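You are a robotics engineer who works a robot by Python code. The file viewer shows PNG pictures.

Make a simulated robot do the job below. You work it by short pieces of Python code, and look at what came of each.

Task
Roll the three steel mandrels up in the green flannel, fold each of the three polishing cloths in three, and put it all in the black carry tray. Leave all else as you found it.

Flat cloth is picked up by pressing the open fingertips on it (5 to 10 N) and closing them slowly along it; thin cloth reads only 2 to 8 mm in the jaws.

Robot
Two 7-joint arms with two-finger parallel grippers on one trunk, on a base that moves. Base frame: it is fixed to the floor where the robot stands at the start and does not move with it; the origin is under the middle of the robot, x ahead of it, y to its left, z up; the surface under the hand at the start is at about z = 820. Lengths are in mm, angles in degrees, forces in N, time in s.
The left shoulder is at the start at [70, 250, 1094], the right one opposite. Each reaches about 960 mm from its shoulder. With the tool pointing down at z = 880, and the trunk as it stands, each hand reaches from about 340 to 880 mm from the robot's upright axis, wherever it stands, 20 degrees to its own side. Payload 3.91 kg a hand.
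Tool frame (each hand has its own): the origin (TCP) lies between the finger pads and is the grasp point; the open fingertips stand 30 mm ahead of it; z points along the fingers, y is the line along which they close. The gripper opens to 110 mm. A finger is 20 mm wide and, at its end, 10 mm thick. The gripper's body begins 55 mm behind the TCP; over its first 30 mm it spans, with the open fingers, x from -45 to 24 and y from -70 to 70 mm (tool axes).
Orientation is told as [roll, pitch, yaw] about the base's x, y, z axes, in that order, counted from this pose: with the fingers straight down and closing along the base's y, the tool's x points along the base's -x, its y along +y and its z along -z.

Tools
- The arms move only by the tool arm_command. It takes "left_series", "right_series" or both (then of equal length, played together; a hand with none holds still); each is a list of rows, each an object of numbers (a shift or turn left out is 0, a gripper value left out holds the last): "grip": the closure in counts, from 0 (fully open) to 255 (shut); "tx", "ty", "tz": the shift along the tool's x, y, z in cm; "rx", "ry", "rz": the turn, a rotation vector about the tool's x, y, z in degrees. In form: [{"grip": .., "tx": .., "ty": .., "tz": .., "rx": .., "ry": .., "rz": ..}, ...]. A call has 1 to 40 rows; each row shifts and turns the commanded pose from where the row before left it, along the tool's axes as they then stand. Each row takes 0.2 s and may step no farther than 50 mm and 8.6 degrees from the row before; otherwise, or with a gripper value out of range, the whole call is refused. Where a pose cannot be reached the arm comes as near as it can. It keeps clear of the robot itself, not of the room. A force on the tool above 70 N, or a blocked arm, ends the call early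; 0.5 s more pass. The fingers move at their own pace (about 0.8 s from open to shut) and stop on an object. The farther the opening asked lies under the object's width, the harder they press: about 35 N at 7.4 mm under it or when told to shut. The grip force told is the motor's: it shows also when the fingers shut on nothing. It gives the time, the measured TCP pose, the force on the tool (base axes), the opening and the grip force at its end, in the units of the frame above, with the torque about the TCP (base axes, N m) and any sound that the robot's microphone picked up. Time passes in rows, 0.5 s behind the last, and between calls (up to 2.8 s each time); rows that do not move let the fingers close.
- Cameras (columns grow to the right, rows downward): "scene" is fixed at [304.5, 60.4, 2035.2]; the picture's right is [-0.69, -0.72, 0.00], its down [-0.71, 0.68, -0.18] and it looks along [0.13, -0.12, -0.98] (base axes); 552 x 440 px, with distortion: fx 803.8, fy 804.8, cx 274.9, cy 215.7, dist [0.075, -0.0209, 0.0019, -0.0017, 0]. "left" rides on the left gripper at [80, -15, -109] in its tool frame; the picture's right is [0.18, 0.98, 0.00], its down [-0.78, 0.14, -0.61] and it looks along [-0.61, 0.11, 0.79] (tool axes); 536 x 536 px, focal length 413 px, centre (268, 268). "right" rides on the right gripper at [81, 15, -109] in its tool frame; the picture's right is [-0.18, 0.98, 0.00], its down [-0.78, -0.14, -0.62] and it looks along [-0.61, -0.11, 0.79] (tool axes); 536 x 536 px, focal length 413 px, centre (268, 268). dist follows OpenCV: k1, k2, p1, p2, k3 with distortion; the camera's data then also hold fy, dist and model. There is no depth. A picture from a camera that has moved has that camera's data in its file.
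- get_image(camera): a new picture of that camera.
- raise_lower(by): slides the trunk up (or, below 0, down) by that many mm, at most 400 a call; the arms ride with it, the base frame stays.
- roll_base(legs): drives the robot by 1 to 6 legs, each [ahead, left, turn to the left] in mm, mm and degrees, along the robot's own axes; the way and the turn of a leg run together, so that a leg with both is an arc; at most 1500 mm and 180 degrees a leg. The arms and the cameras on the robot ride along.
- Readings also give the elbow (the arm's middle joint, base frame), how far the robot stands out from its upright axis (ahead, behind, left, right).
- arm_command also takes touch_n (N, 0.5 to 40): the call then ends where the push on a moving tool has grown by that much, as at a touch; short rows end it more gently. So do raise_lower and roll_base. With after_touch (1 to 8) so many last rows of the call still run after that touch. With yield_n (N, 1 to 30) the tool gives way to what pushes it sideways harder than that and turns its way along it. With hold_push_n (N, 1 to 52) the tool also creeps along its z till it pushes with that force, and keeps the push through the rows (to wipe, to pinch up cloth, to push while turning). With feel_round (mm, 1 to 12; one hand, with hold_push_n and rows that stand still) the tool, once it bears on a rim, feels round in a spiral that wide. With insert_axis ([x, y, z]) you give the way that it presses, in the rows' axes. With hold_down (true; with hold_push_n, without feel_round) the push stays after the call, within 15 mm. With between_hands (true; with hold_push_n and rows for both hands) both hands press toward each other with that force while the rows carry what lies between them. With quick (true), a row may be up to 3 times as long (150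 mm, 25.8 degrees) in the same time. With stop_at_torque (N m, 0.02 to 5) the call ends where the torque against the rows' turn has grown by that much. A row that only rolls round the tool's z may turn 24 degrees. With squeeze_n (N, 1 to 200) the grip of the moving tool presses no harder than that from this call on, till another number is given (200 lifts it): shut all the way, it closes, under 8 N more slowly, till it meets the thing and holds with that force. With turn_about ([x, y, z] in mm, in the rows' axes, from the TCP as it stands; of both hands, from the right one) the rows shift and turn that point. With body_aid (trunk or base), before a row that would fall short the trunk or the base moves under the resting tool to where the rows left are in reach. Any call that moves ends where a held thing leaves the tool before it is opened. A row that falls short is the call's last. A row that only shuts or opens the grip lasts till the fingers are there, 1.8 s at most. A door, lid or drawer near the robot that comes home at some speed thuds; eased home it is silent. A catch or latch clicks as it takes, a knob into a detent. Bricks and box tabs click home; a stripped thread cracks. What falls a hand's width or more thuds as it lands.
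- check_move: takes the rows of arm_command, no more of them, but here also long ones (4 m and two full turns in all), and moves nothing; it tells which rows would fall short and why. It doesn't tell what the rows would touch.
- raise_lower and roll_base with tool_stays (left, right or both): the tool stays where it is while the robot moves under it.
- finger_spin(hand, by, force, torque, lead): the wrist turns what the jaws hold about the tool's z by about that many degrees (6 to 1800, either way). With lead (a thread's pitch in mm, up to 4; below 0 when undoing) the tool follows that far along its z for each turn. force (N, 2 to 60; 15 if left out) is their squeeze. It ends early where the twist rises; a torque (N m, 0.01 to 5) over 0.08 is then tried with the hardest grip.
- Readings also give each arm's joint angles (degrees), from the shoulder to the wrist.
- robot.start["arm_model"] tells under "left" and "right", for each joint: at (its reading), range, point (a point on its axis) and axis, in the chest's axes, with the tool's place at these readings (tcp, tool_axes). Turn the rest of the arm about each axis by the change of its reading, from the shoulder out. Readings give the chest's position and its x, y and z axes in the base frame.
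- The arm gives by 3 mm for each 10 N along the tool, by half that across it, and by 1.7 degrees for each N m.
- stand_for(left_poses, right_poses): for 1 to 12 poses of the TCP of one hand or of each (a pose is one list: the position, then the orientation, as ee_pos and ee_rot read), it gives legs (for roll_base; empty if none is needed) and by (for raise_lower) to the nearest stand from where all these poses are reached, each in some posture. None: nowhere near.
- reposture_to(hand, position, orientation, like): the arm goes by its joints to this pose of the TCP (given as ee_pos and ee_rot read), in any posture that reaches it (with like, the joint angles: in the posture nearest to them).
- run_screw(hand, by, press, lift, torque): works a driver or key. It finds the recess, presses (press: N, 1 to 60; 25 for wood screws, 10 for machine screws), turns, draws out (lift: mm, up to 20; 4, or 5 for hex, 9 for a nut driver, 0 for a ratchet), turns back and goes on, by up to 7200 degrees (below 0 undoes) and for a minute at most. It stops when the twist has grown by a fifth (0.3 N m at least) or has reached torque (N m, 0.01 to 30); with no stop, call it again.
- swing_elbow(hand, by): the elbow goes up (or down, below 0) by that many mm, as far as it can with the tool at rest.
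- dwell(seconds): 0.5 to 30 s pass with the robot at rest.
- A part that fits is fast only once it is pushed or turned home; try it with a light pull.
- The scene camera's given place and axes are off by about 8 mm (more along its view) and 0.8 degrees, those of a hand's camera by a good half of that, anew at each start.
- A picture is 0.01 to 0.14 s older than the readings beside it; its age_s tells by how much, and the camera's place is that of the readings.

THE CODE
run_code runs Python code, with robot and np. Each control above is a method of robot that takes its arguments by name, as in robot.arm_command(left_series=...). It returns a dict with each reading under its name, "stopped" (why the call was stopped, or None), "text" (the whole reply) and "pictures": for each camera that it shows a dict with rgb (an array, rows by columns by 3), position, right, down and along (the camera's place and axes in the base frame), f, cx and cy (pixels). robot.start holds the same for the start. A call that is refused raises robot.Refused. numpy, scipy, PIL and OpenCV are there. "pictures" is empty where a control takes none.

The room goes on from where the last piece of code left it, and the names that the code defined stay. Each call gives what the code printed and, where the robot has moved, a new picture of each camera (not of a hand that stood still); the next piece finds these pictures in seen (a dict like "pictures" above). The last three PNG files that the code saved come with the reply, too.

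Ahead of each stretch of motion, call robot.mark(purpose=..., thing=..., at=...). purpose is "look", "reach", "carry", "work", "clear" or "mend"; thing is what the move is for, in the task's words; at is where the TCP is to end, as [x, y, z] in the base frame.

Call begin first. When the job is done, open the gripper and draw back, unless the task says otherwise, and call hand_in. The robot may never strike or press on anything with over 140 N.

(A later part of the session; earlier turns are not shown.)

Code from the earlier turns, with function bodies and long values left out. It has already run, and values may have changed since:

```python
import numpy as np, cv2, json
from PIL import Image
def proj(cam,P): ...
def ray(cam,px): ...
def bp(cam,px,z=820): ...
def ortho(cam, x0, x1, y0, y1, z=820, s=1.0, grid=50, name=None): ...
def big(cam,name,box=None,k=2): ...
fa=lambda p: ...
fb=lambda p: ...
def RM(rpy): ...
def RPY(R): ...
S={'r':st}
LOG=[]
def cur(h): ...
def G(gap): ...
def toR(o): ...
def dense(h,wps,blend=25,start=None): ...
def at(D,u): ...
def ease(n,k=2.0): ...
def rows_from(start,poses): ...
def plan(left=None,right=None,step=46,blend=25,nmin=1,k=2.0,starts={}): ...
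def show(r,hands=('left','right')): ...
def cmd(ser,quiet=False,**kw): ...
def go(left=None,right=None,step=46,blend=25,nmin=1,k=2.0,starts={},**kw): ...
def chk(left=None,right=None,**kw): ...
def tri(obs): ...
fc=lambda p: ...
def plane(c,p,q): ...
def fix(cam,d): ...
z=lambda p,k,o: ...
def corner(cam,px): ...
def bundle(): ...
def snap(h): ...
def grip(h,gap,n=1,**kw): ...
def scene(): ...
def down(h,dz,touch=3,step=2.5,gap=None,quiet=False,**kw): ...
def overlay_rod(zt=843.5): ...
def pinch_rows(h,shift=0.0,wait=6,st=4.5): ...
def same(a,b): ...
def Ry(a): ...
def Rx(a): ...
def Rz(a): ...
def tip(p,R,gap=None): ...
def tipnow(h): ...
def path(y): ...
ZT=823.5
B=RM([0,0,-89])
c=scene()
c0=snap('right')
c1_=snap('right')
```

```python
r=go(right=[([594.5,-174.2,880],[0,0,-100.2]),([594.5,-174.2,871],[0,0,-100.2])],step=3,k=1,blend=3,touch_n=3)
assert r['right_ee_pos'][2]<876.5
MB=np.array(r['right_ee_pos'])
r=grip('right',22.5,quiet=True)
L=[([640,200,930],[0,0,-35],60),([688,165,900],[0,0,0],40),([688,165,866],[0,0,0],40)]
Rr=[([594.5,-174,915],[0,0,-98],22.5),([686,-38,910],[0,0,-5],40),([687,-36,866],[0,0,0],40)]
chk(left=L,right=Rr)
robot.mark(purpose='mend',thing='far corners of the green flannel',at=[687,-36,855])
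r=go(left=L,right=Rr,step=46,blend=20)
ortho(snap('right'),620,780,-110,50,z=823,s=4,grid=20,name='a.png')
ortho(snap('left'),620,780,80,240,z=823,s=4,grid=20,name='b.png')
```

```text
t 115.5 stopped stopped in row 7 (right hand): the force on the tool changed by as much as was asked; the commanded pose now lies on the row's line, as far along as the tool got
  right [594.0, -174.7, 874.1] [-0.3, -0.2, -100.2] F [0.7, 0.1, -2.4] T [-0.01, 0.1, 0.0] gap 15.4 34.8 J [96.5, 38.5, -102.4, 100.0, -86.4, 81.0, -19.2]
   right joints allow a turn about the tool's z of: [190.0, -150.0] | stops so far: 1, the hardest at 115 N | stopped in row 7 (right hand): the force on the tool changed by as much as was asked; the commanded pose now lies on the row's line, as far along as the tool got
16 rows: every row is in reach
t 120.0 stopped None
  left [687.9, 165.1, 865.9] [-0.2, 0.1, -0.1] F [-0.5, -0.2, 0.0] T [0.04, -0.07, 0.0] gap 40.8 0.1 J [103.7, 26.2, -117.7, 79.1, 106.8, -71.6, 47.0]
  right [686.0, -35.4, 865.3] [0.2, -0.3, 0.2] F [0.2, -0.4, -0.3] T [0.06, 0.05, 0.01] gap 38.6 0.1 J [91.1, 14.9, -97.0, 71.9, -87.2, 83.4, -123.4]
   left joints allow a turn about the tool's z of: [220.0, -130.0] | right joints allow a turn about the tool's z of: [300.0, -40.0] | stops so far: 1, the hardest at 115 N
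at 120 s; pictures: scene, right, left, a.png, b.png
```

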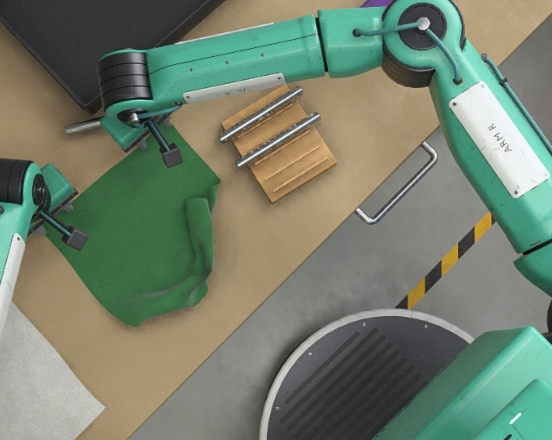

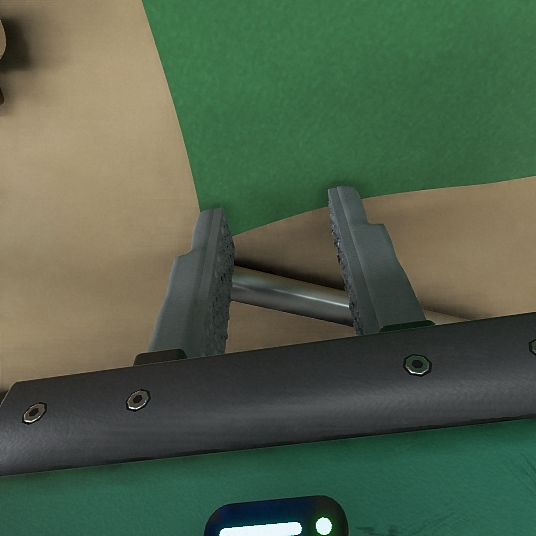

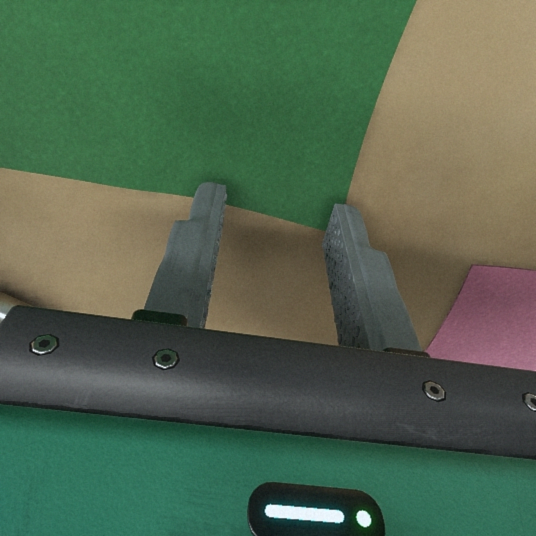

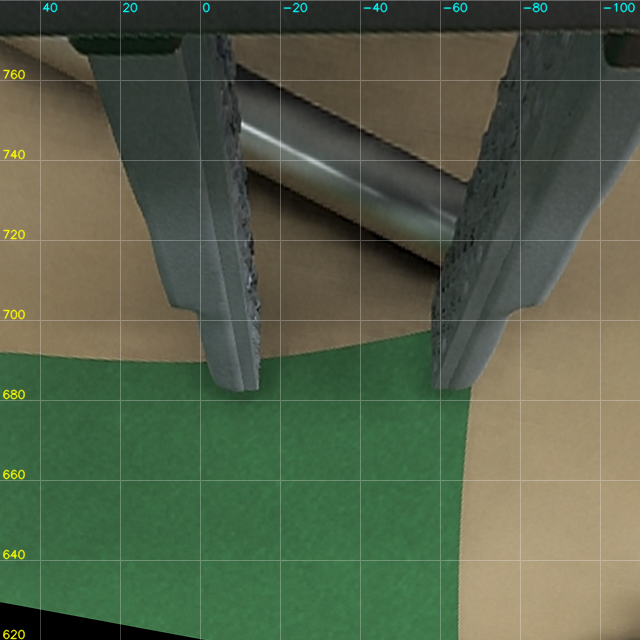

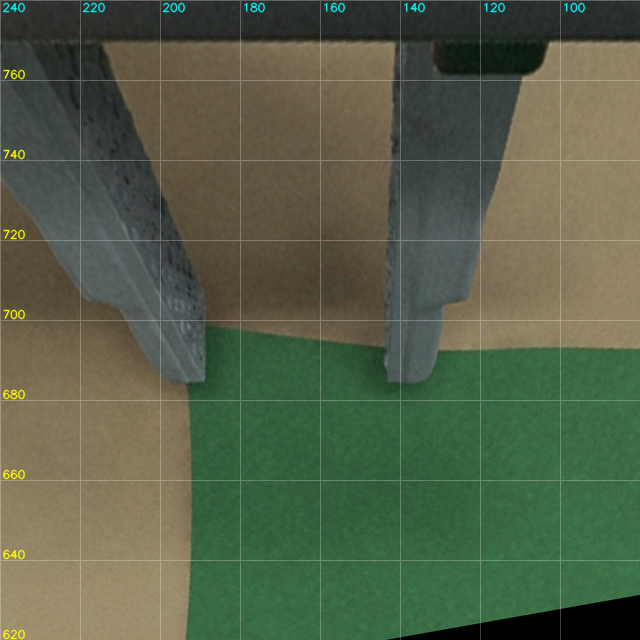

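```python
def ft(n=6):
    o={h:[] for h in('left','right')}
    for _ in range(n):
        r=robot.get_image(camera='scene')
        for h in o:
            if h+'_torque' in r: o[h].append(np.r_[r[h+'_ft_force'],r[h+'_torque']])
    return {h:np.mean(v,0) for h,v in o.items() if v}
f0=ft(); print(f0)
still=lambda n:[dict(tz=0.0) for _ in range(n)]
r=cmd(dict(left_series=still(7),right_series=still(7)),hold_push_n=8)
f1=ft(); print(f1)
```

```text
{}
t 121.9 stopped None
  left [687.7, 164.9, 852.4] [-0.3, -0.1, -0.1] F [-0.7, -0.7, 8.6] T [0.04, -0.01, 0.0] gap 39.8 0.0 J [102.2, 26.1, -117.6, 78.6, 105.9, -70.6, 47.0]
  right [687.2, -35.2, 854.6] [0.0, -0.6, 0.1] F [1.3, -0.1, 9.3] T [-0.22, 0.06, 0.02] gap 38.8 0.3 J [90.2, 14.4, -97.5, 71.1, -88.0, 82.7, -123.6]
   left joints allow a turn about the tool's z of: [220.0, -130.0] | right joints allow a turn about the tool's z of: [290.0, -40.0] | stops so far: 1, the hardest at 115 N
{}
at 122 s; pictures: scene, right, left
```

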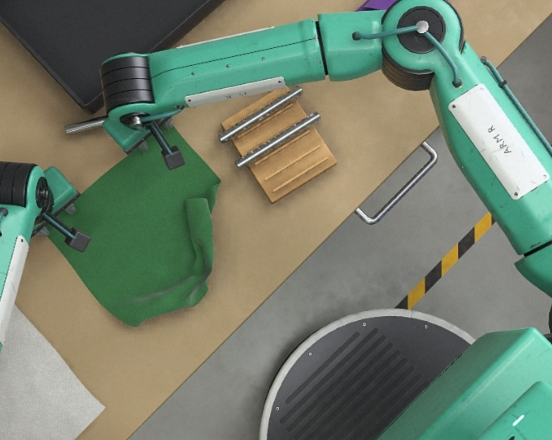

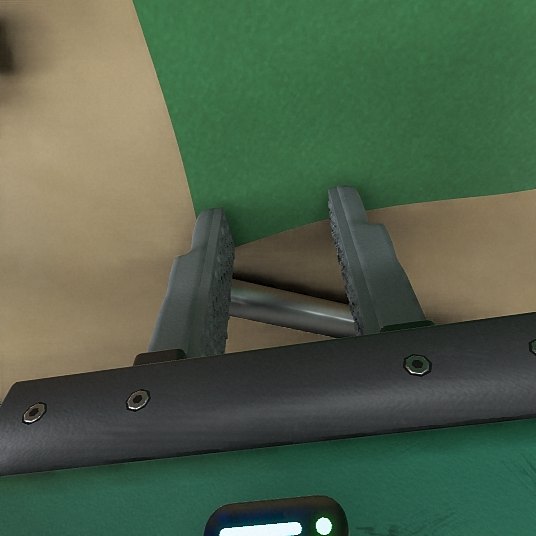

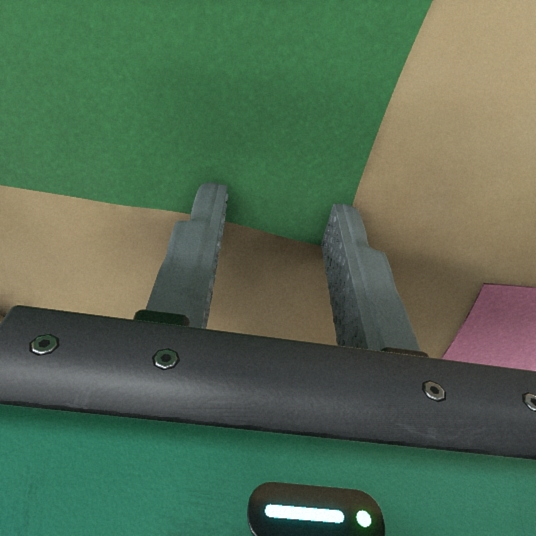

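```python
def cop(h):
    r=S['r']; p,R=cur(h); F=np.array(r[h+'_ft_force']); T=np.array(r[h+'_torque'])
    f=R.T@F; t=R.T@T   # tool frame; contact at (x,y,30)
    return (t[0]+0.03*f[1])/f[2]*1000 if abs(f[2])>1 else np.nan   # mm along the tool's y
print(cop('left'),cop('right'))
r=cmd(dict(right_series=[dict(rx=0.7)]+still(2)),hold_push_n=8)
print(cop('left'),cop('right'))
```

```text
7.258544157816921 -23.326321455828943
t 122.7 stopped None
  right [687.2, -35.0, 854.5] [-0.4, -0.5, 0.1] F [0.8, -1.0, 9.9] T [-0.01, 0.12, 0.01] gap 38.8 0.2 J [90.3, 14.2, -97.6, 70.9, -88.0, 83.0, -123.5]
   right joints allow a turn about the tool's z of: [290.0, -40.0] | stops so far: 1, the hardest at 115 N
11.262479955127796 2.266983902394787
at 123 s; pictures: scene
```

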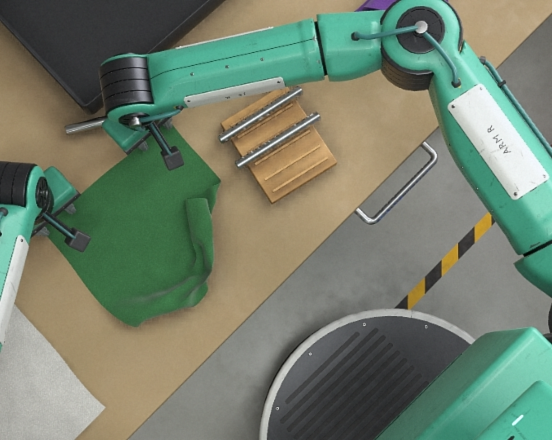

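```python
r=cmd(same(pinch_rows('left',-0.9,wait=0,st=3.5),pinch_rows('right',0.9,wait=0,st=3.5)),hold_push_n=8)
```

```text
t 125.1 stopped None
  left [688.0, 149.7, 852.5] [-0.1, -0.1, 0.2] F [-0.8, 2.9, 7.6] T [0.11, -0.01, -0.02] gap 1.9 34.8 J [101.9, 24.5, -117.1, 78.0, 105.7, -70.9, 48.5]
  right [687.2, -21.5, 854.7] [-0.7, -0.5, 0.0] F [0.4, -3.1, 7.6] T [-0.07, 0.07, 0.02] gap 0.0 27.3 J [90.2, 12.4, -97.5, 69.6, -88.2, 83.3, -122.8]
   left joints allow a turn about the tool's z of: [220.0, -130.0] | right joints allow a turn about the tool's z of: [290.0, -40.0] | stops so far: 1, the hardest at 115 N
at 125 s; pictures: scene, right, left
```

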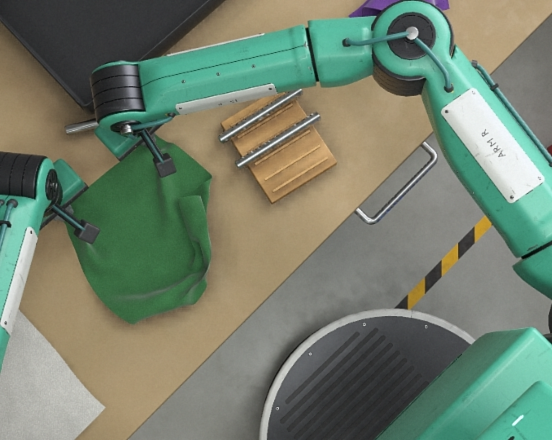

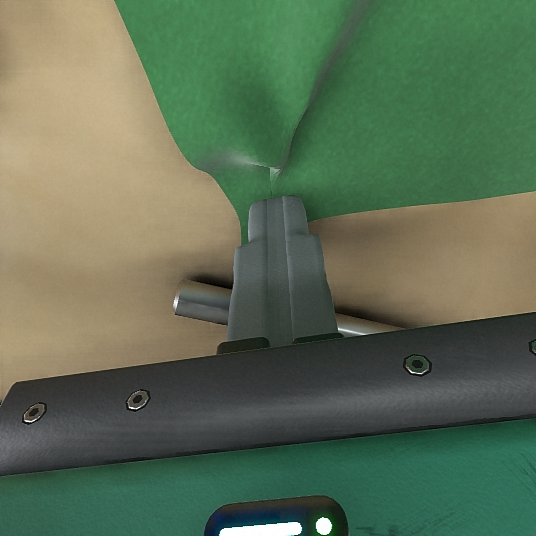

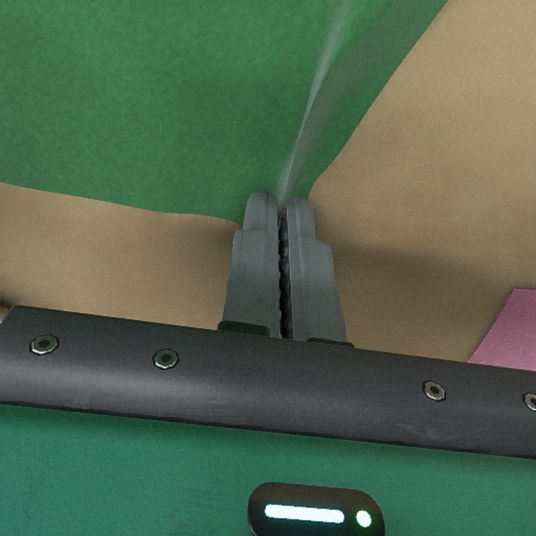

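```python
robot.mark(purpose='mend',thing='far right corner of the green flannel',at=[684,-28,872])
r=go(right=[([687,-22,868],[-0.7,0,0],0),([686,-28,874],[-0.7,0,0],40)],step=7,blend=3,k=1)
ortho(snap('right'),620,740,-90,50,z=823,s=6,grid=20,name='a.png')
```

```text
t 127.0 stopped None
  right [685.7, -27.1, 869.7] [-0.7, 0.0, 0.0] F [0.4, -0.1, 0.3] T [0.01, 0.06, 0.0] gap 40.6 0.0 J [91.3, 13.3, -96.9, 70.5, -87.1, 84.7, -123.0]
   right joints allow a turn about the tool's z of: [300.0, -40.0] | stops so far: 1, the hardest at 115 N
at 127 s; pictures: scene, right, a.png
```

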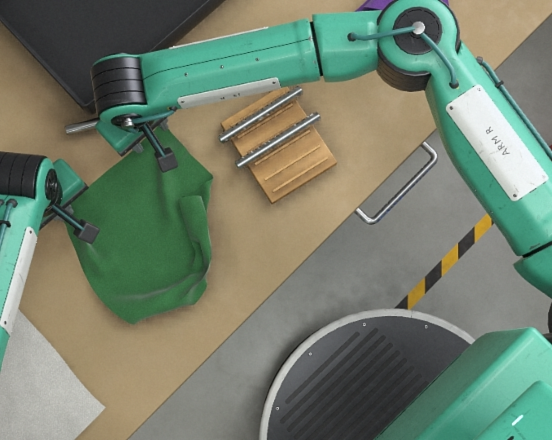

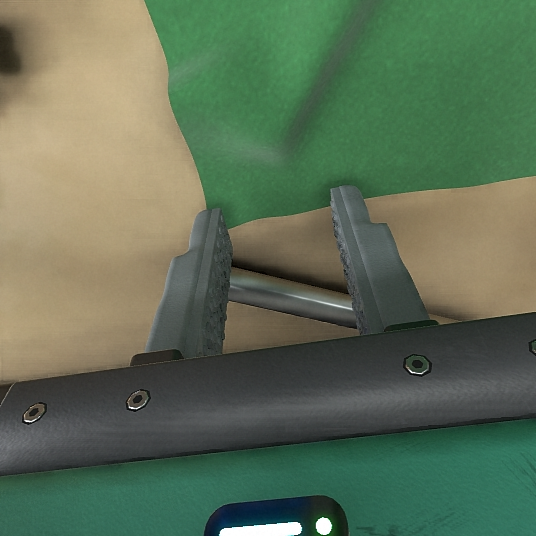

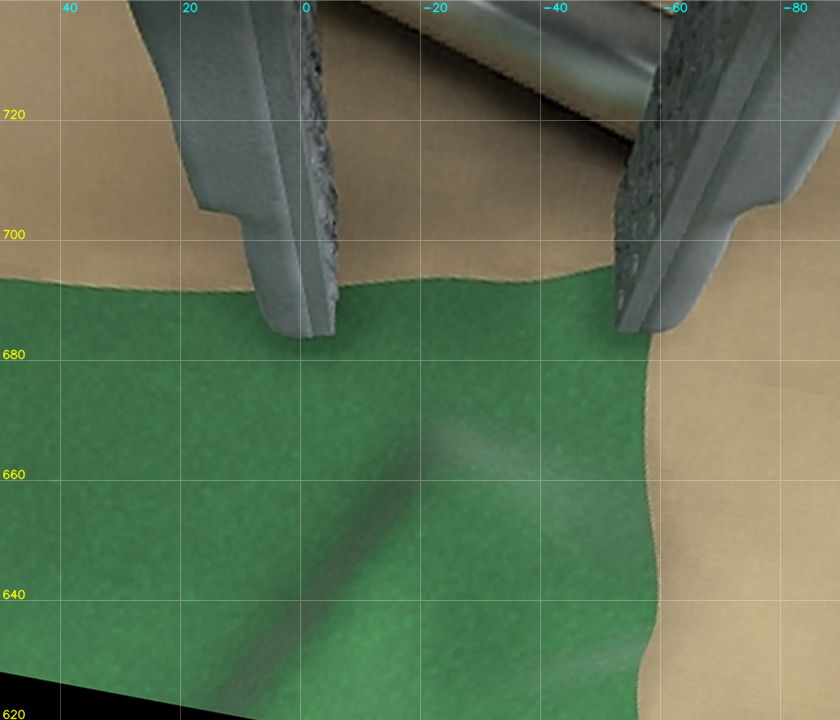

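```python
r=go(right=[([679,-29,862],[-0.6,0,0],44)],step=8,k=1,quiet=True)
r=cmd(dict(right_series=still(4)),hold_push_n=8); print(cop('right'))
if abs(cop('right'))>13:
    r=cmd(dict(right_series=[dict(rx=-0.025*cop('right'))]+still(1)),hold_push_n=8); print(cop('right'))
r=cmd(dict(right_series=pinch_rows('right',0.6,wait=0,st=3.5)),hold_push_n=8)
```

```text
t 129.0 stopped None
  right [679.1, -29.3, 854.6] [-0.5, -0.1, 0.0] F [-0.7, -1.1, 9.7] T [0.13, 0.06, 0.02] gap 44.4 0.0 J [90.2, 14.1, -97.4, 72.0, -88.1, 83.3, -122.2]
   right joints allow a turn about the tool's z of: [290.0, -40.0] | stops so far: 1, the hardest at 115 N
17.08483306600997
t 129.6 stopped None
  right [679.3, -29.5, 854.7] [-0.2, 0.2, 0.0] F [-0.6, -0.2, 8.0] T [-0.18, 0.03, -0.01] gap 44.5 0.0 J [90.1, 14.2, -97.2, 71.9, -87.8, 83.3, -122.4]
   right joints allow a turn about the tool's z of: [290.0, -40.0] | stops so far: 1, the hardest at 115 N
-21.64863321792436
t 132.4 stopped None
  right [679.5, -18.6, 854.7] [-0.4, 0.1, 0.0] F [0.0, -2.9, 8.1] T [-0.11, 0.05, 0.0] gap 1.9 35.5 J [90.0, 12.7, -97.2, 70.8, -87.9, 83.5, -122.1]
   right joints allow a turn about the tool's z of: [290.0, -50.0] | stops so far: 1, the hardest at 115 N
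at 132 s; pictures: scene, right
```

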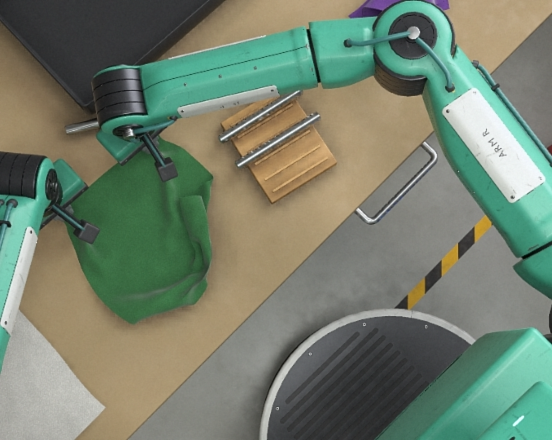

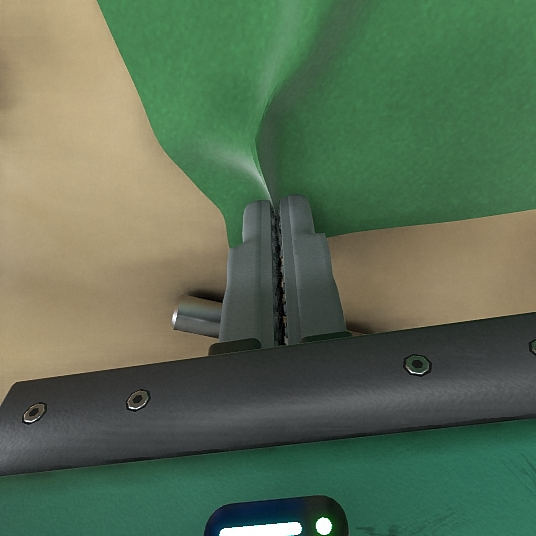

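```python
D0=RM([0,0,0])
def both(pts,yl,yr,dxl=0,dxr=0,R=None):
    L=[tip([x+dxl,yl,ZT+h],Ry(a)@(D0 if R is None else R)) for x,h,a in pts]; Rr=[tip([x+dxr,yr,ZT+h],Ry(a)@(D0 if R is None else R)) for x,h,a in pts]
    return dict(left=L,right=Rr)
W=both([(675,50,0),(590,190,-8),(520,325,-15)],150,-18.5,4,-4)
chk(**W)
robot.mark(purpose='mend',thing='green flannel, hung up to unfold',at=list(W['right'][-1][0]))
r=go(**W,step=36,blend=30)
```

```text
10 rows: every row is in reach
t 136.0 stopped None
  left [516.5, 149.4, 1172.3] [0.0, -14.9, 0.0] F [-0.1, -0.4, -0.1] T [0.04, -0.03, 0.0] gap 1.9 35.3 J [136.4, 37.8, -105.5, 108.1, 114.5, -87.0, 66.2]
  right [508.0, -18.9, 1173.7] [0.4, -14.7, 0.1] F [-0.1, -0.6, -0.7] T [0.09, -0.02, 0.02] gap 1.9 35.1 J [118.2, 21.5, -82.0, 100.9, -75.2, 99.6, -98.5]
   left joints allow a turn about the tool's z of: [240.0, -130.0] | right joints allow a turn about the tool's z of: [310.0, -70.0] | stops so far: 1, the hardest at 115 N
at 136 s; pictures: scene, right, left
```

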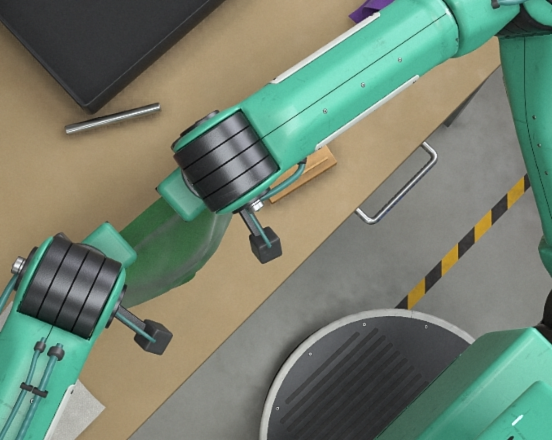

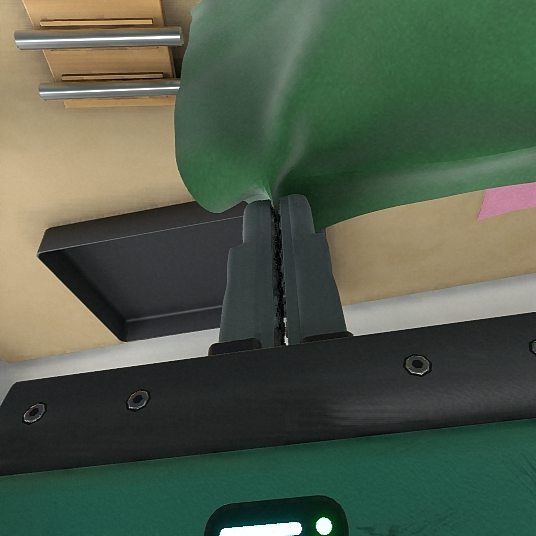

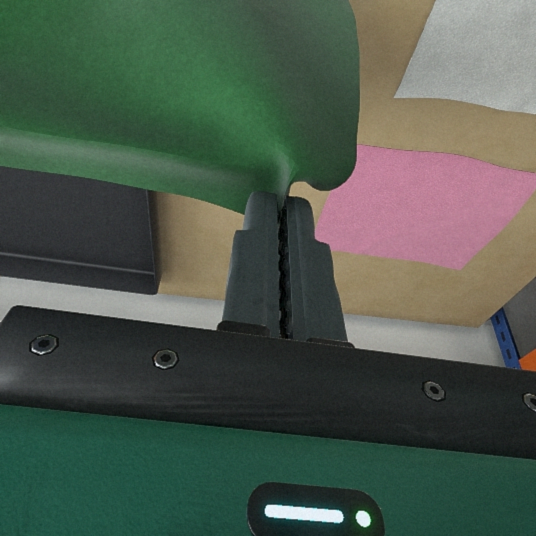

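```python
cR=snap('right'); cL=snap('left'); cS=scene()
big(cS,'a.png',(90,180,260,330),6)
for zz in (821,860,870): print(zz,bp(cR,[[38,255],[126,341],[46,229]],zz).ravel(), bp(cL,[[156,272],[157,294]],zz).ravel(), bp(cS,[[86,108],[92,116]],zz).ravel())
ortho(cR,700,1200,-450,100,z=865,s=1.6,name='b.png')
ortho(cL,600,1250,-250,750,z=822,s=1.0,name='c.png')
```

```text
821 [ 836.25 -431.58  821.   1136.07 -425.02  821.    785.84 -385.56  821.  ] [1036.7    10.51  821.   1110.59    9.11  821.  ] [793.21  15.63 821.   776.96  17.18 821.  ]
860 [ 797.21 -393.83  860.   1070.22 -387.85  860.    751.3  -351.91  860.  ] [ 980.65   21.35  860.   1047.94   20.06  860.  ] [777.59  17.1  860.   761.86  18.59 860.  ]
870 [ 787.2  -384.14  870.   1053.34 -378.32  870.    742.44 -343.29  870.  ] [ 966.28   24.12  870.   1031.88   22.87  870.  ] [773.59  17.47 870.   757.99  18.96 870.  ]
at 137 s; pictures: a.png, b.png, c.png
```

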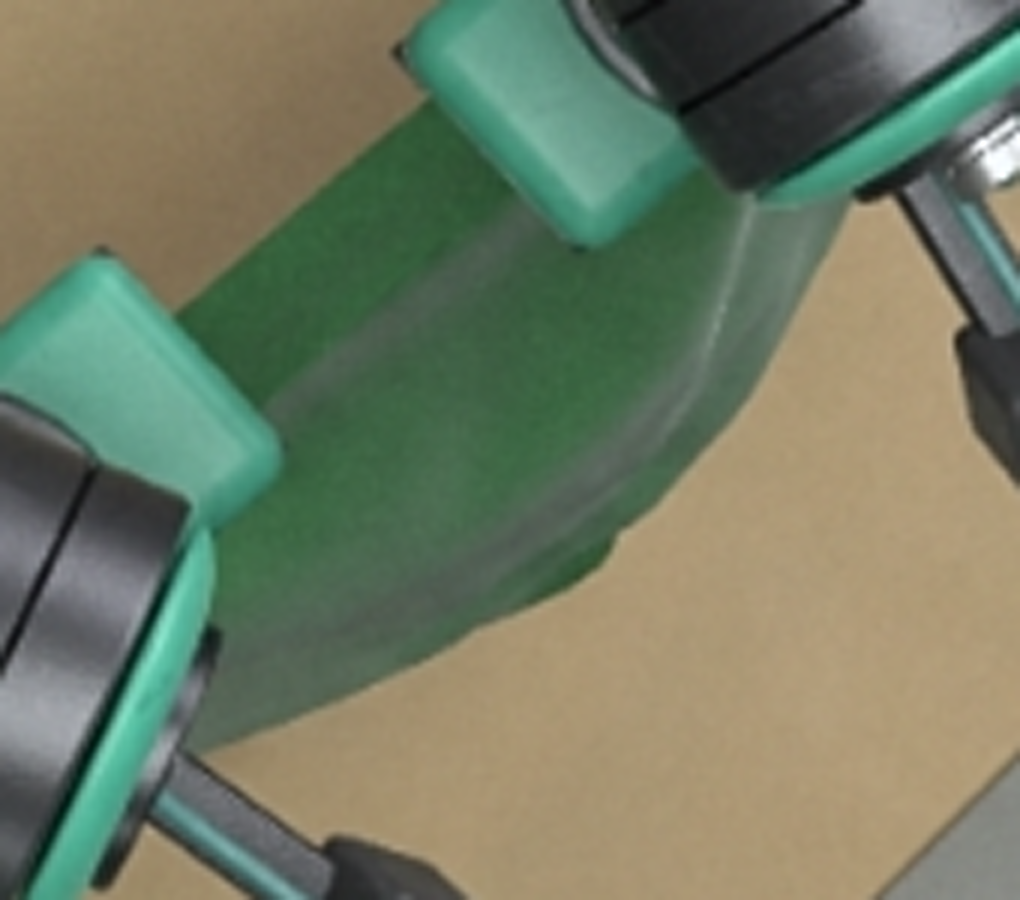

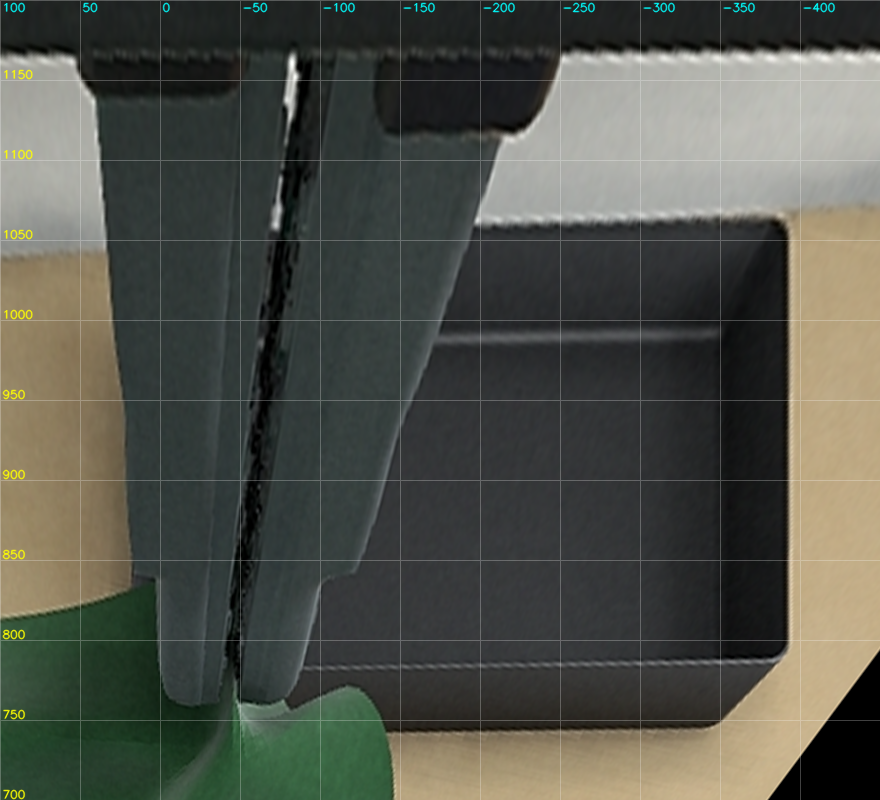

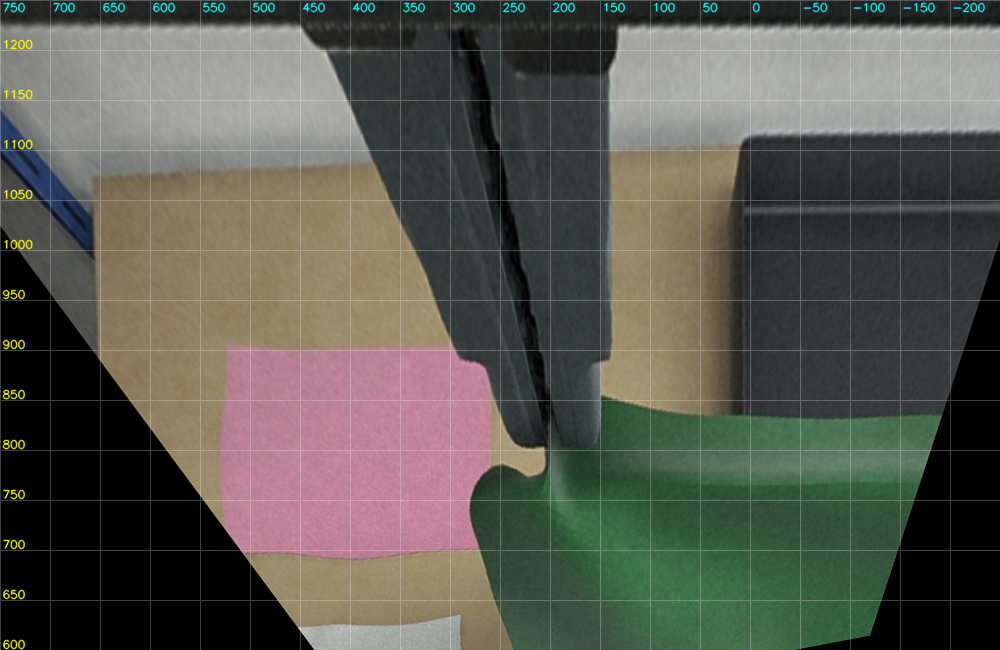

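```python
ortho(scene(),400,680,-100,240,z=880,s=3,grid=20,name='c.png')
Image.fromarray(cv2.resize(np.hstack([cR['rgb'][:260,150:],cL['rgb'][:260,:400]]),None,fx=1.6,fy=1.6)).save('a.png')
```

```text
at 137 s; pictures: c.png, a.png
```

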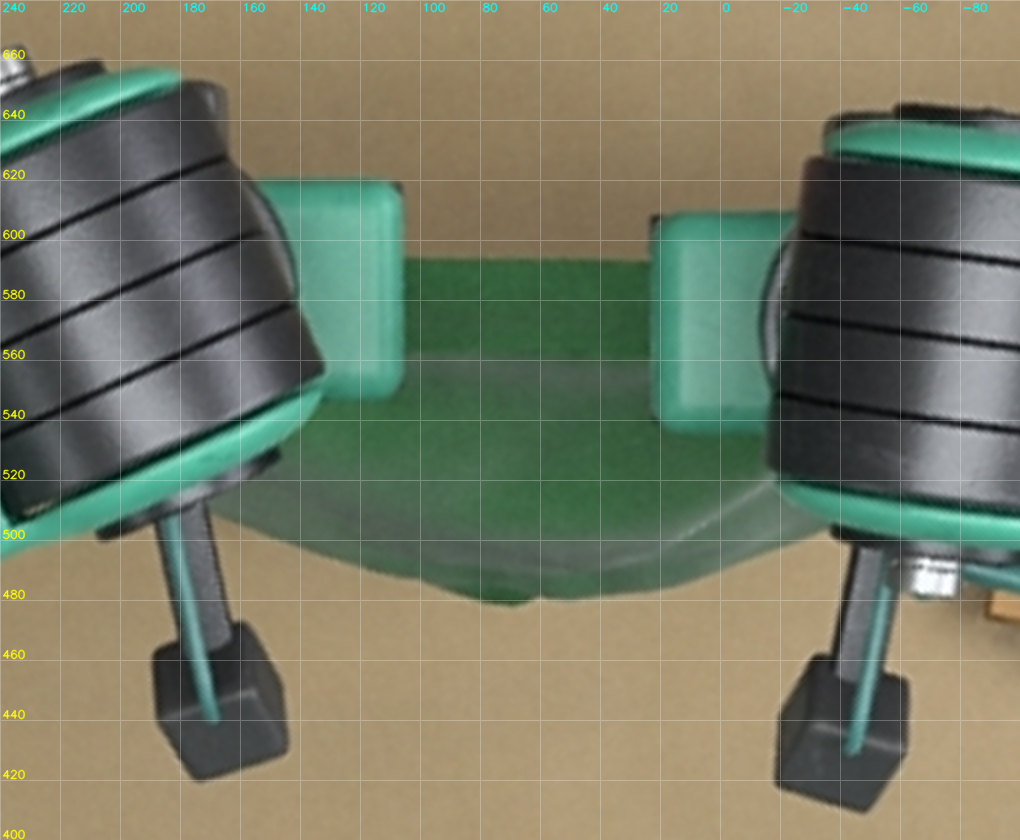

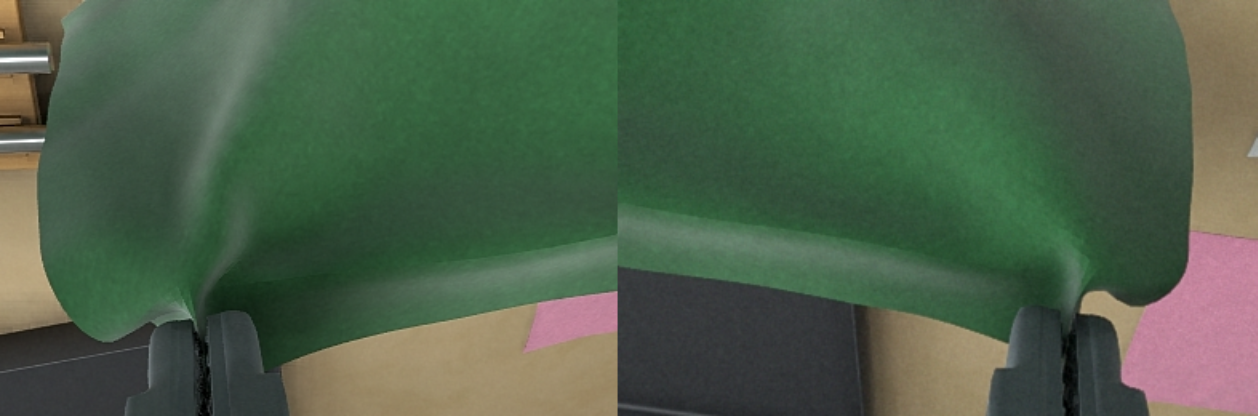

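```python
W=both([(425,305,-15),(455,250,-15),(665,45,-5),(693,8,0)],150,-18.5,4,-4)
chk(**W)
robot.mark(purpose='mend',thing='green flannel, laid flat again',at=list(W['right'][-1][0]))
r=go(**W,step=30,blend=22,k=3)
ortho(scene(),360,780,-110,240,z=823,s=2.6,grid=20,name='c.png')
```

```text
13 rows: every row is in reach
t 141.6 stopped None
  left [696.4, 150.4, 862.3] [0.0, -0.1, -0.1] F [-0.5, -0.4, -0.6] T [0.04, -0.07, 0.0] gap 1.9 34.8 J [101.9, 24.3, -115.7, 76.5, 105.7, -72.6, 47.3]
  right [689.5, -19.5, 862.7] [-0.3, -0.3, -0.1] F [0.3, -0.2, 0.1] T [0.02, 0.05, 0.01] gap 1.9 35.0 J [90.7, 12.3, -96.8, 69.3, -87.7, 83.9, -123.1]
   left joints allow a turn about the tool's z of: [220.0, -130.0] | right joints allow a turn about the tool's z of: [300.0, -40.0] | stops so far: 1, the hardest at 115 N
at 142 s; pictures: scene, right, left, c.png
```

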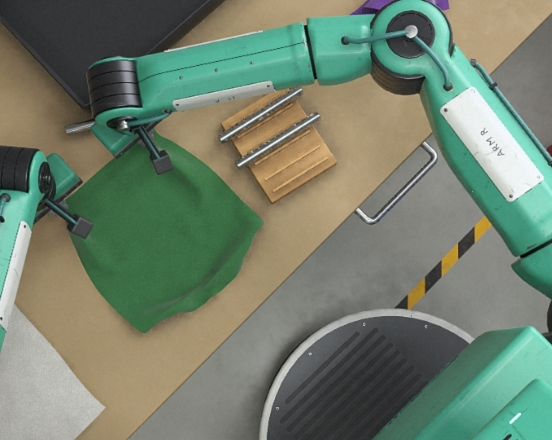

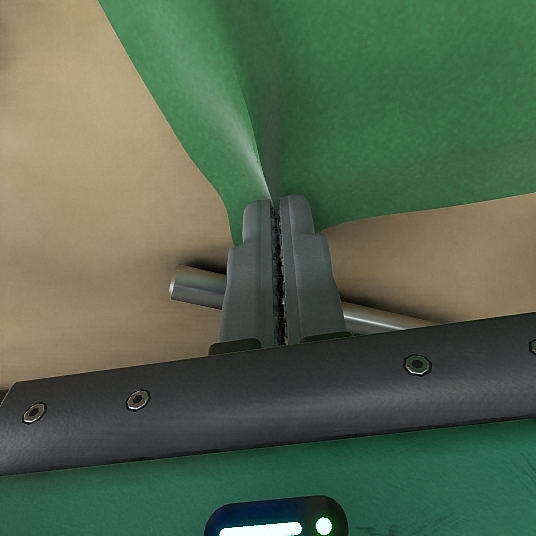

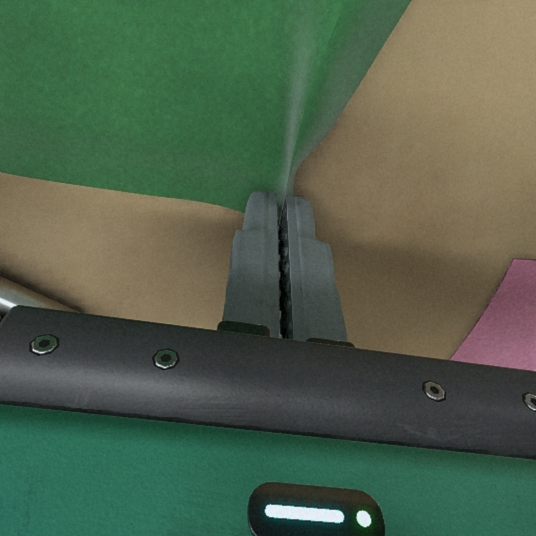

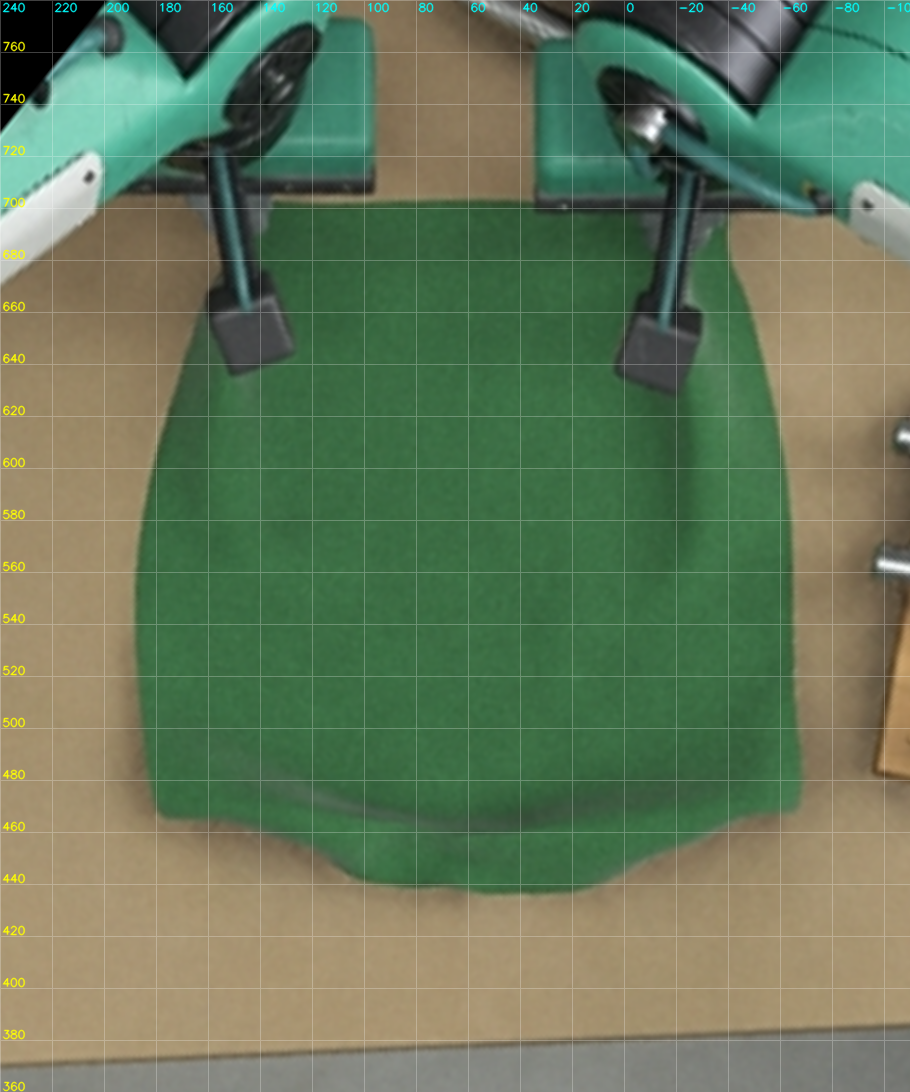

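```python
cS=scene()
print('table edge',bp(cS,[[132,439],[330,252],[495,68]],821))
W=both([(640,90,-5),(470,275,-12),(345,295,-15),(335,200,-15),(400,170,-10),(590,25,0),(612,8,0)],150,-19.5,3.5,-3.5)
chk(**W,step=40)
def pose6(w): return [*map(float,w[0]),*map(float,RPY(toR(w[1])))]
for a in (45,60):
    Lp=[pose6(tip([375,155,826],Ry(-a)@B)),pose6(tip([500,155,850],Ry(50)@B)),pose6(tip([640,150,824],D0))]
    Rp=[pose6(tip([381,-25,826],Ry(-a)@B)),pose6(tip([500,-25,850],Ry(50)@B)),pose6(tip([640,-20,824],D0))]
    print(a,robot.stand_for(left_poses=Lp,right_poses=Rp)['text'])
```

```text
table edge [[ 362.44  289.75  821.  ]
 [ 366.58 -111.28  821.  ]
 [ 404.57 -506.18  821.  ]]
25 rows: every row is in reach
45 legs: [[150.0, 0.0, 0.0]]
by: 200.0
60 legs: [[75.0, 75.0, 0.0]]
by: 100.0
at 142 s; pictures: scene
```

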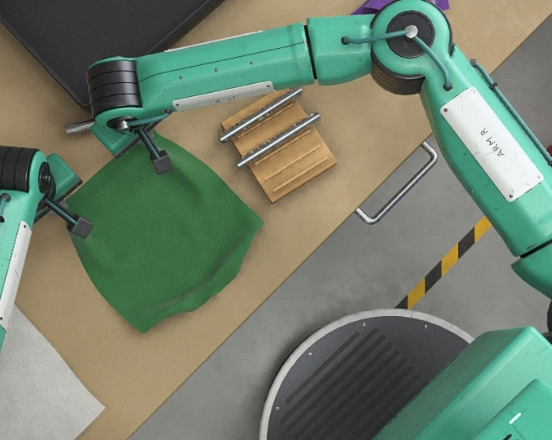

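```python
def chk_long(left=None,right=None,off=(0,0,0)):
    ser={}
    for h,w in(('left',left),('right',right)):
        if w: ser[h+'_series']=rows_from(cur(h),[(np.array(q[0],float)-np.array(off),toR(q[1])) for q in w])
    t=robot.check_move(**ser)['text']; return t
for off in ((0,0,0),(0,0,150),(-100,0,0),(-150,0,0)):
  for a in (45,60):
    mk=lambda y,dx:[tip([500,y,900],B),tip([378+dx,y,826],Ry(-a)@B),tip([420+dx,y,870],B),tip([500+dx,y,850],Ry(45)@B)]
    print(off,a,chk_long(mk(155,-4),mk(-25,4),off)[:420])
```

```text
(0, 0, 0) 45 left hand would fall short: row 2, 3 (row 2: joint 4 at its end (1 is at the shoulder); short by 70.0 mm and 18.0 degrees; another posture of the arm reaches the last pose; with body_aid the robot looks for a place from which the rows are in reach)
(0, 0, 0) 60 left hand would fall short: row 2, 3 (row 2: joint 4 at its end (1 is at the shoulder); short by 88.0 mm and 30.0 degrees; another posture of the arm reaches the last pose; with body_aid the robot looks for a place from which the rows are in reach)
(0, 0, 150) 45 every row is in reach
(0, 0, 150) 60 every row is in reach
(-100, 0, 0) 45 every row is in reach
(-100, 0, 0) 60 every row is in reach
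(-150, 0, 0) 45 right hand would fall short: row 4 (row 4: joint 6 at its end (1 is at the shoulder); short by 7.0 mm and 3.0 degrees; no clear posture reaches the last pose from here; it does with the base 100.0 mm ahead and 0.0 to the left; it does with the tool turned by [15.0, -21.0, -15.0] degrees about the base axes; with body_aid the robot looks for a place from which the rows are in reach)
(-150, 0, 0) 60 right hand would fall short: row 4 (row 4: joint 6 at its end (1 is at the shoulder); short by 7.0 mm and 3.0 degrees; no clear posture reaches the last pose from here; it does with the base 100.0 mm ahead and 0.0 to the left; it does with the tool turned by [15.0, -21.0, -15.0] degrees about the base axes; with body_aid the robot looks for a place from which the rows are in reach)
at 142 s; pictures: scene
```

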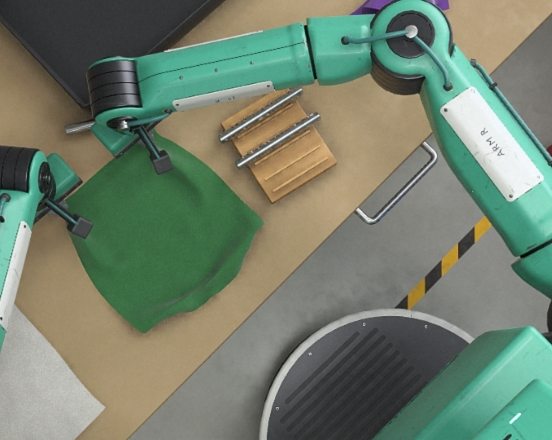

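```python
pts=[(640,90,-5,0),(470,270,-12,-7),(335,295,-15,-13),(328,190,-15,-13),(400,145,-10,-10),(520,42,0,-5),(612,8,0,-1)]
W=dict(left=[tip([x,150+dy,ZT+h],Ry(a)@D0) for x,h,a,dy in pts],right=[tip([x+1,-19.5+dy,ZT+h],Ry(a)@D0) for x,h,a,dy in pts])
chk(**W,step=34,blend=22,k=3)
robot.mark(purpose='mend',thing='curled edge of the green flannel',at=list(W['right'][-1][0]))
r=go(**W,step=34,blend=22,k=3)
ortho(scene(),300,700,-110,240,z=823,s=2.6,grid=20,name='c.png')
```

```text
31 rows: left hand would fall short: row 19 (row 19: joint 4 at its end (1 is at the shoulder); short by 5.0 mm and 0.0 degrees; another posture of the arm reaches the last pose; with body_aid the robot looks for a place from which the rows are in reach)
t 145.9 stopped None
  left [324.8, 136.0, 1056.8] [-0.3, -14.8, 0.2] F [0.0, -3.0, -0.4] T [-0.01, -0.01, 0.03] gap 1.9 34.5 J [141.0, 40.4, -104.5, 144.2, 114.4, -74.4, 97.1]
  right [324.3, -32.8, 1050.5] [0.5, -14.7, -0.1] F [0.4, 2.0, -0.4] T [0.12, 0.06, 0.03] gap 1.9 34.8 J [118.0, 21.7, -83.8, 135.8, -73.8, 88.4, -65.3]
   left hand out of reach, approached as far as the arm can: row 19 (row 19: joint 4 at its end (1 is at the shoulder); short by 5.0 mm and 0.0 degrees) | left joints allow a turn about the tool's z of: [280.0, -90.0] | right joints allow a turn about the tool's z of: [270.0, -110.0] | stops so far: 1, the hardest at 115 N
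at 146 s; pictures: scene, right, left, c.png
```

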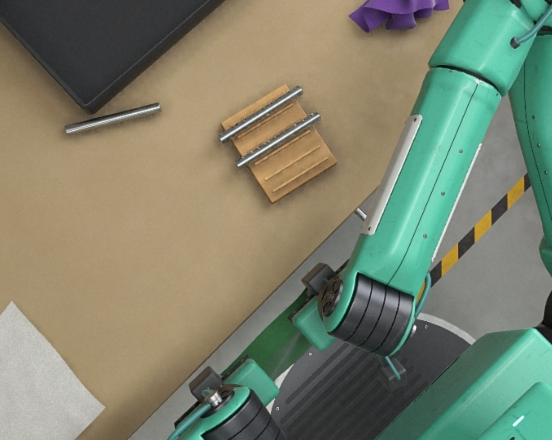

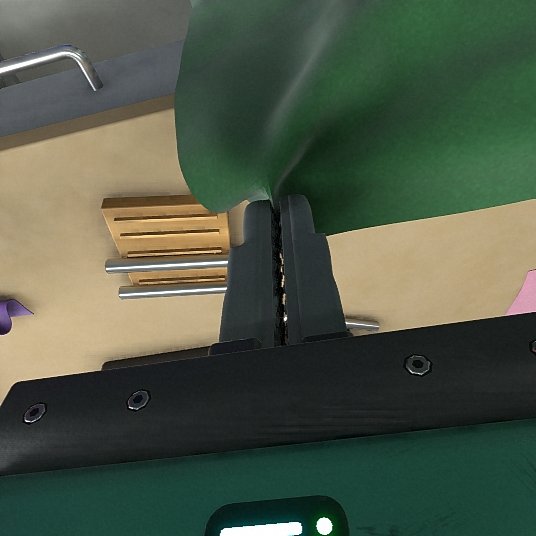

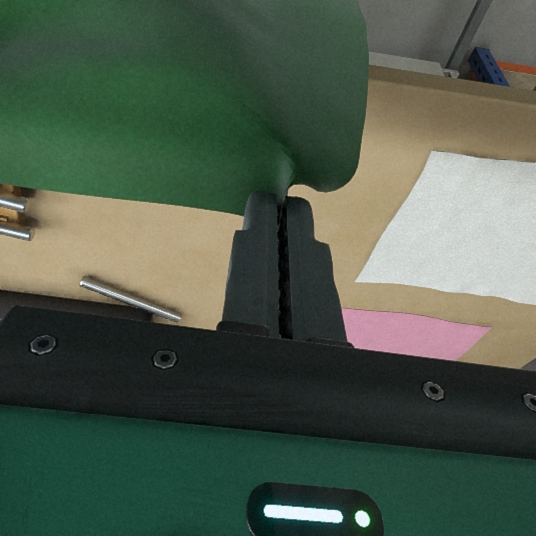

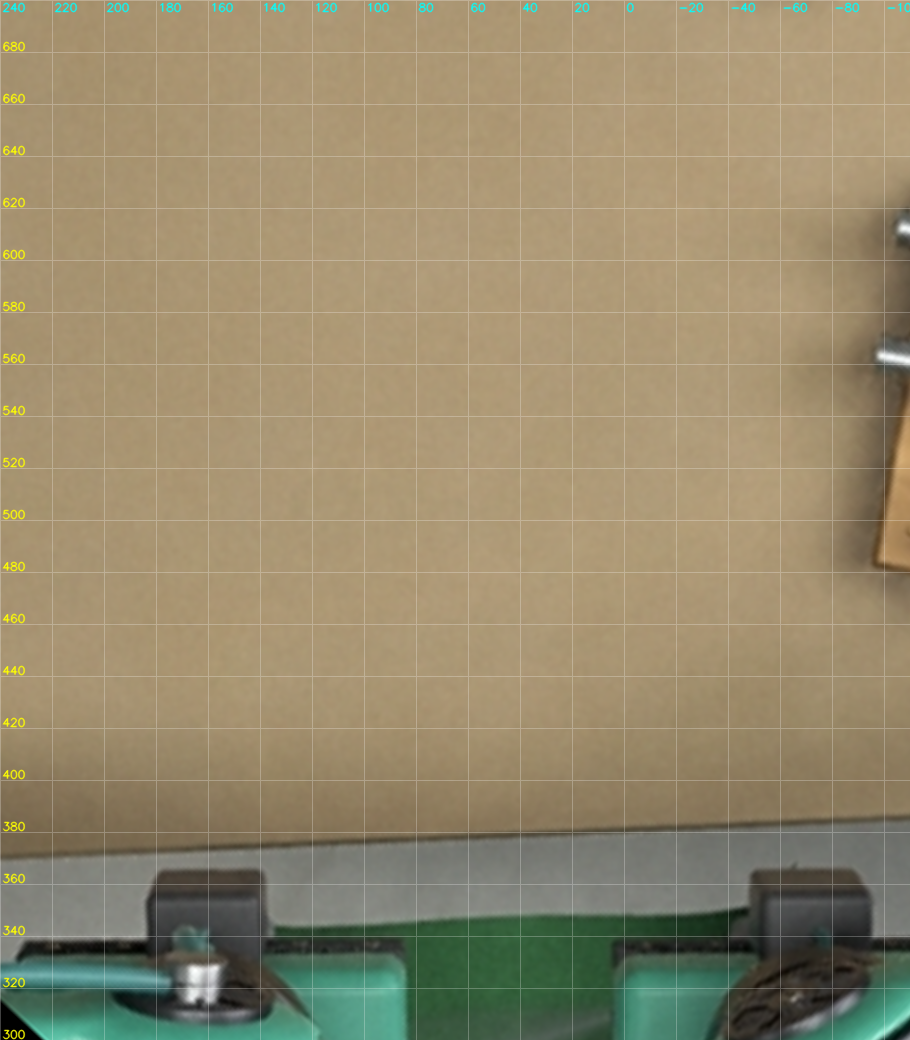

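```python
def safe(left=None,right=None,step=46,blend=25,nmin=1,k=2.0,starts={},**kw):
    ser=plan(left,right,step,blend,nmin,k,starts); t=robot.check_move(**ser)['text']
    if 'every row is in reach' not in t: print('NOT MOVED:',t); raise SystemExit
    return cmd(ser,**kw)
pts=[(410,150,-10,-10),(520,42,0,-5),(612,8,0,-1)]
W=dict(left=[tip([x,150+dy,ZT+h],Ry(a)@D0) for x,h,a,dy in pts],right=[tip([x+1,-19+dy,ZT+h],Ry(a)@D0) for x,h,a,dy in pts])
r=safe(**W,step=24,blend=22,k=3)
ortho(scene(),300,700,-110,240,z=823,s=2.6,grid=20,name='c.png')
```

```text
t 150.8 stopped None
  left [611.1, 149.6, 860.3] [0.2, 0.2, -0.1] F [-0.4, -2.2, -0.1] T [0.01, -0.06, 0.0] gap 1.9 34.6 J [106.8, 29.9, -119.8, 95.5, 103.2, -68.2, 59.1]
  right [614.0, -21.3, 861.1] [-0.1, 0.2, 0.1] F [-0.3, 1.8, 0.0] T [0.01, -0.01, 0.0] gap 1.9 34.8 J [92.8, 17.9, -99.8, 86.8, -87.0, 81.3, -111.7]
   left joints allow a turn about the tool's z of: [230.0, -120.0] | right joints allow a turn about the tool's z of: [280.0, -60.0] | stops so far: 1, the hardest at 115 N
at 151 s; pictures: scene, right, left, c.png
```

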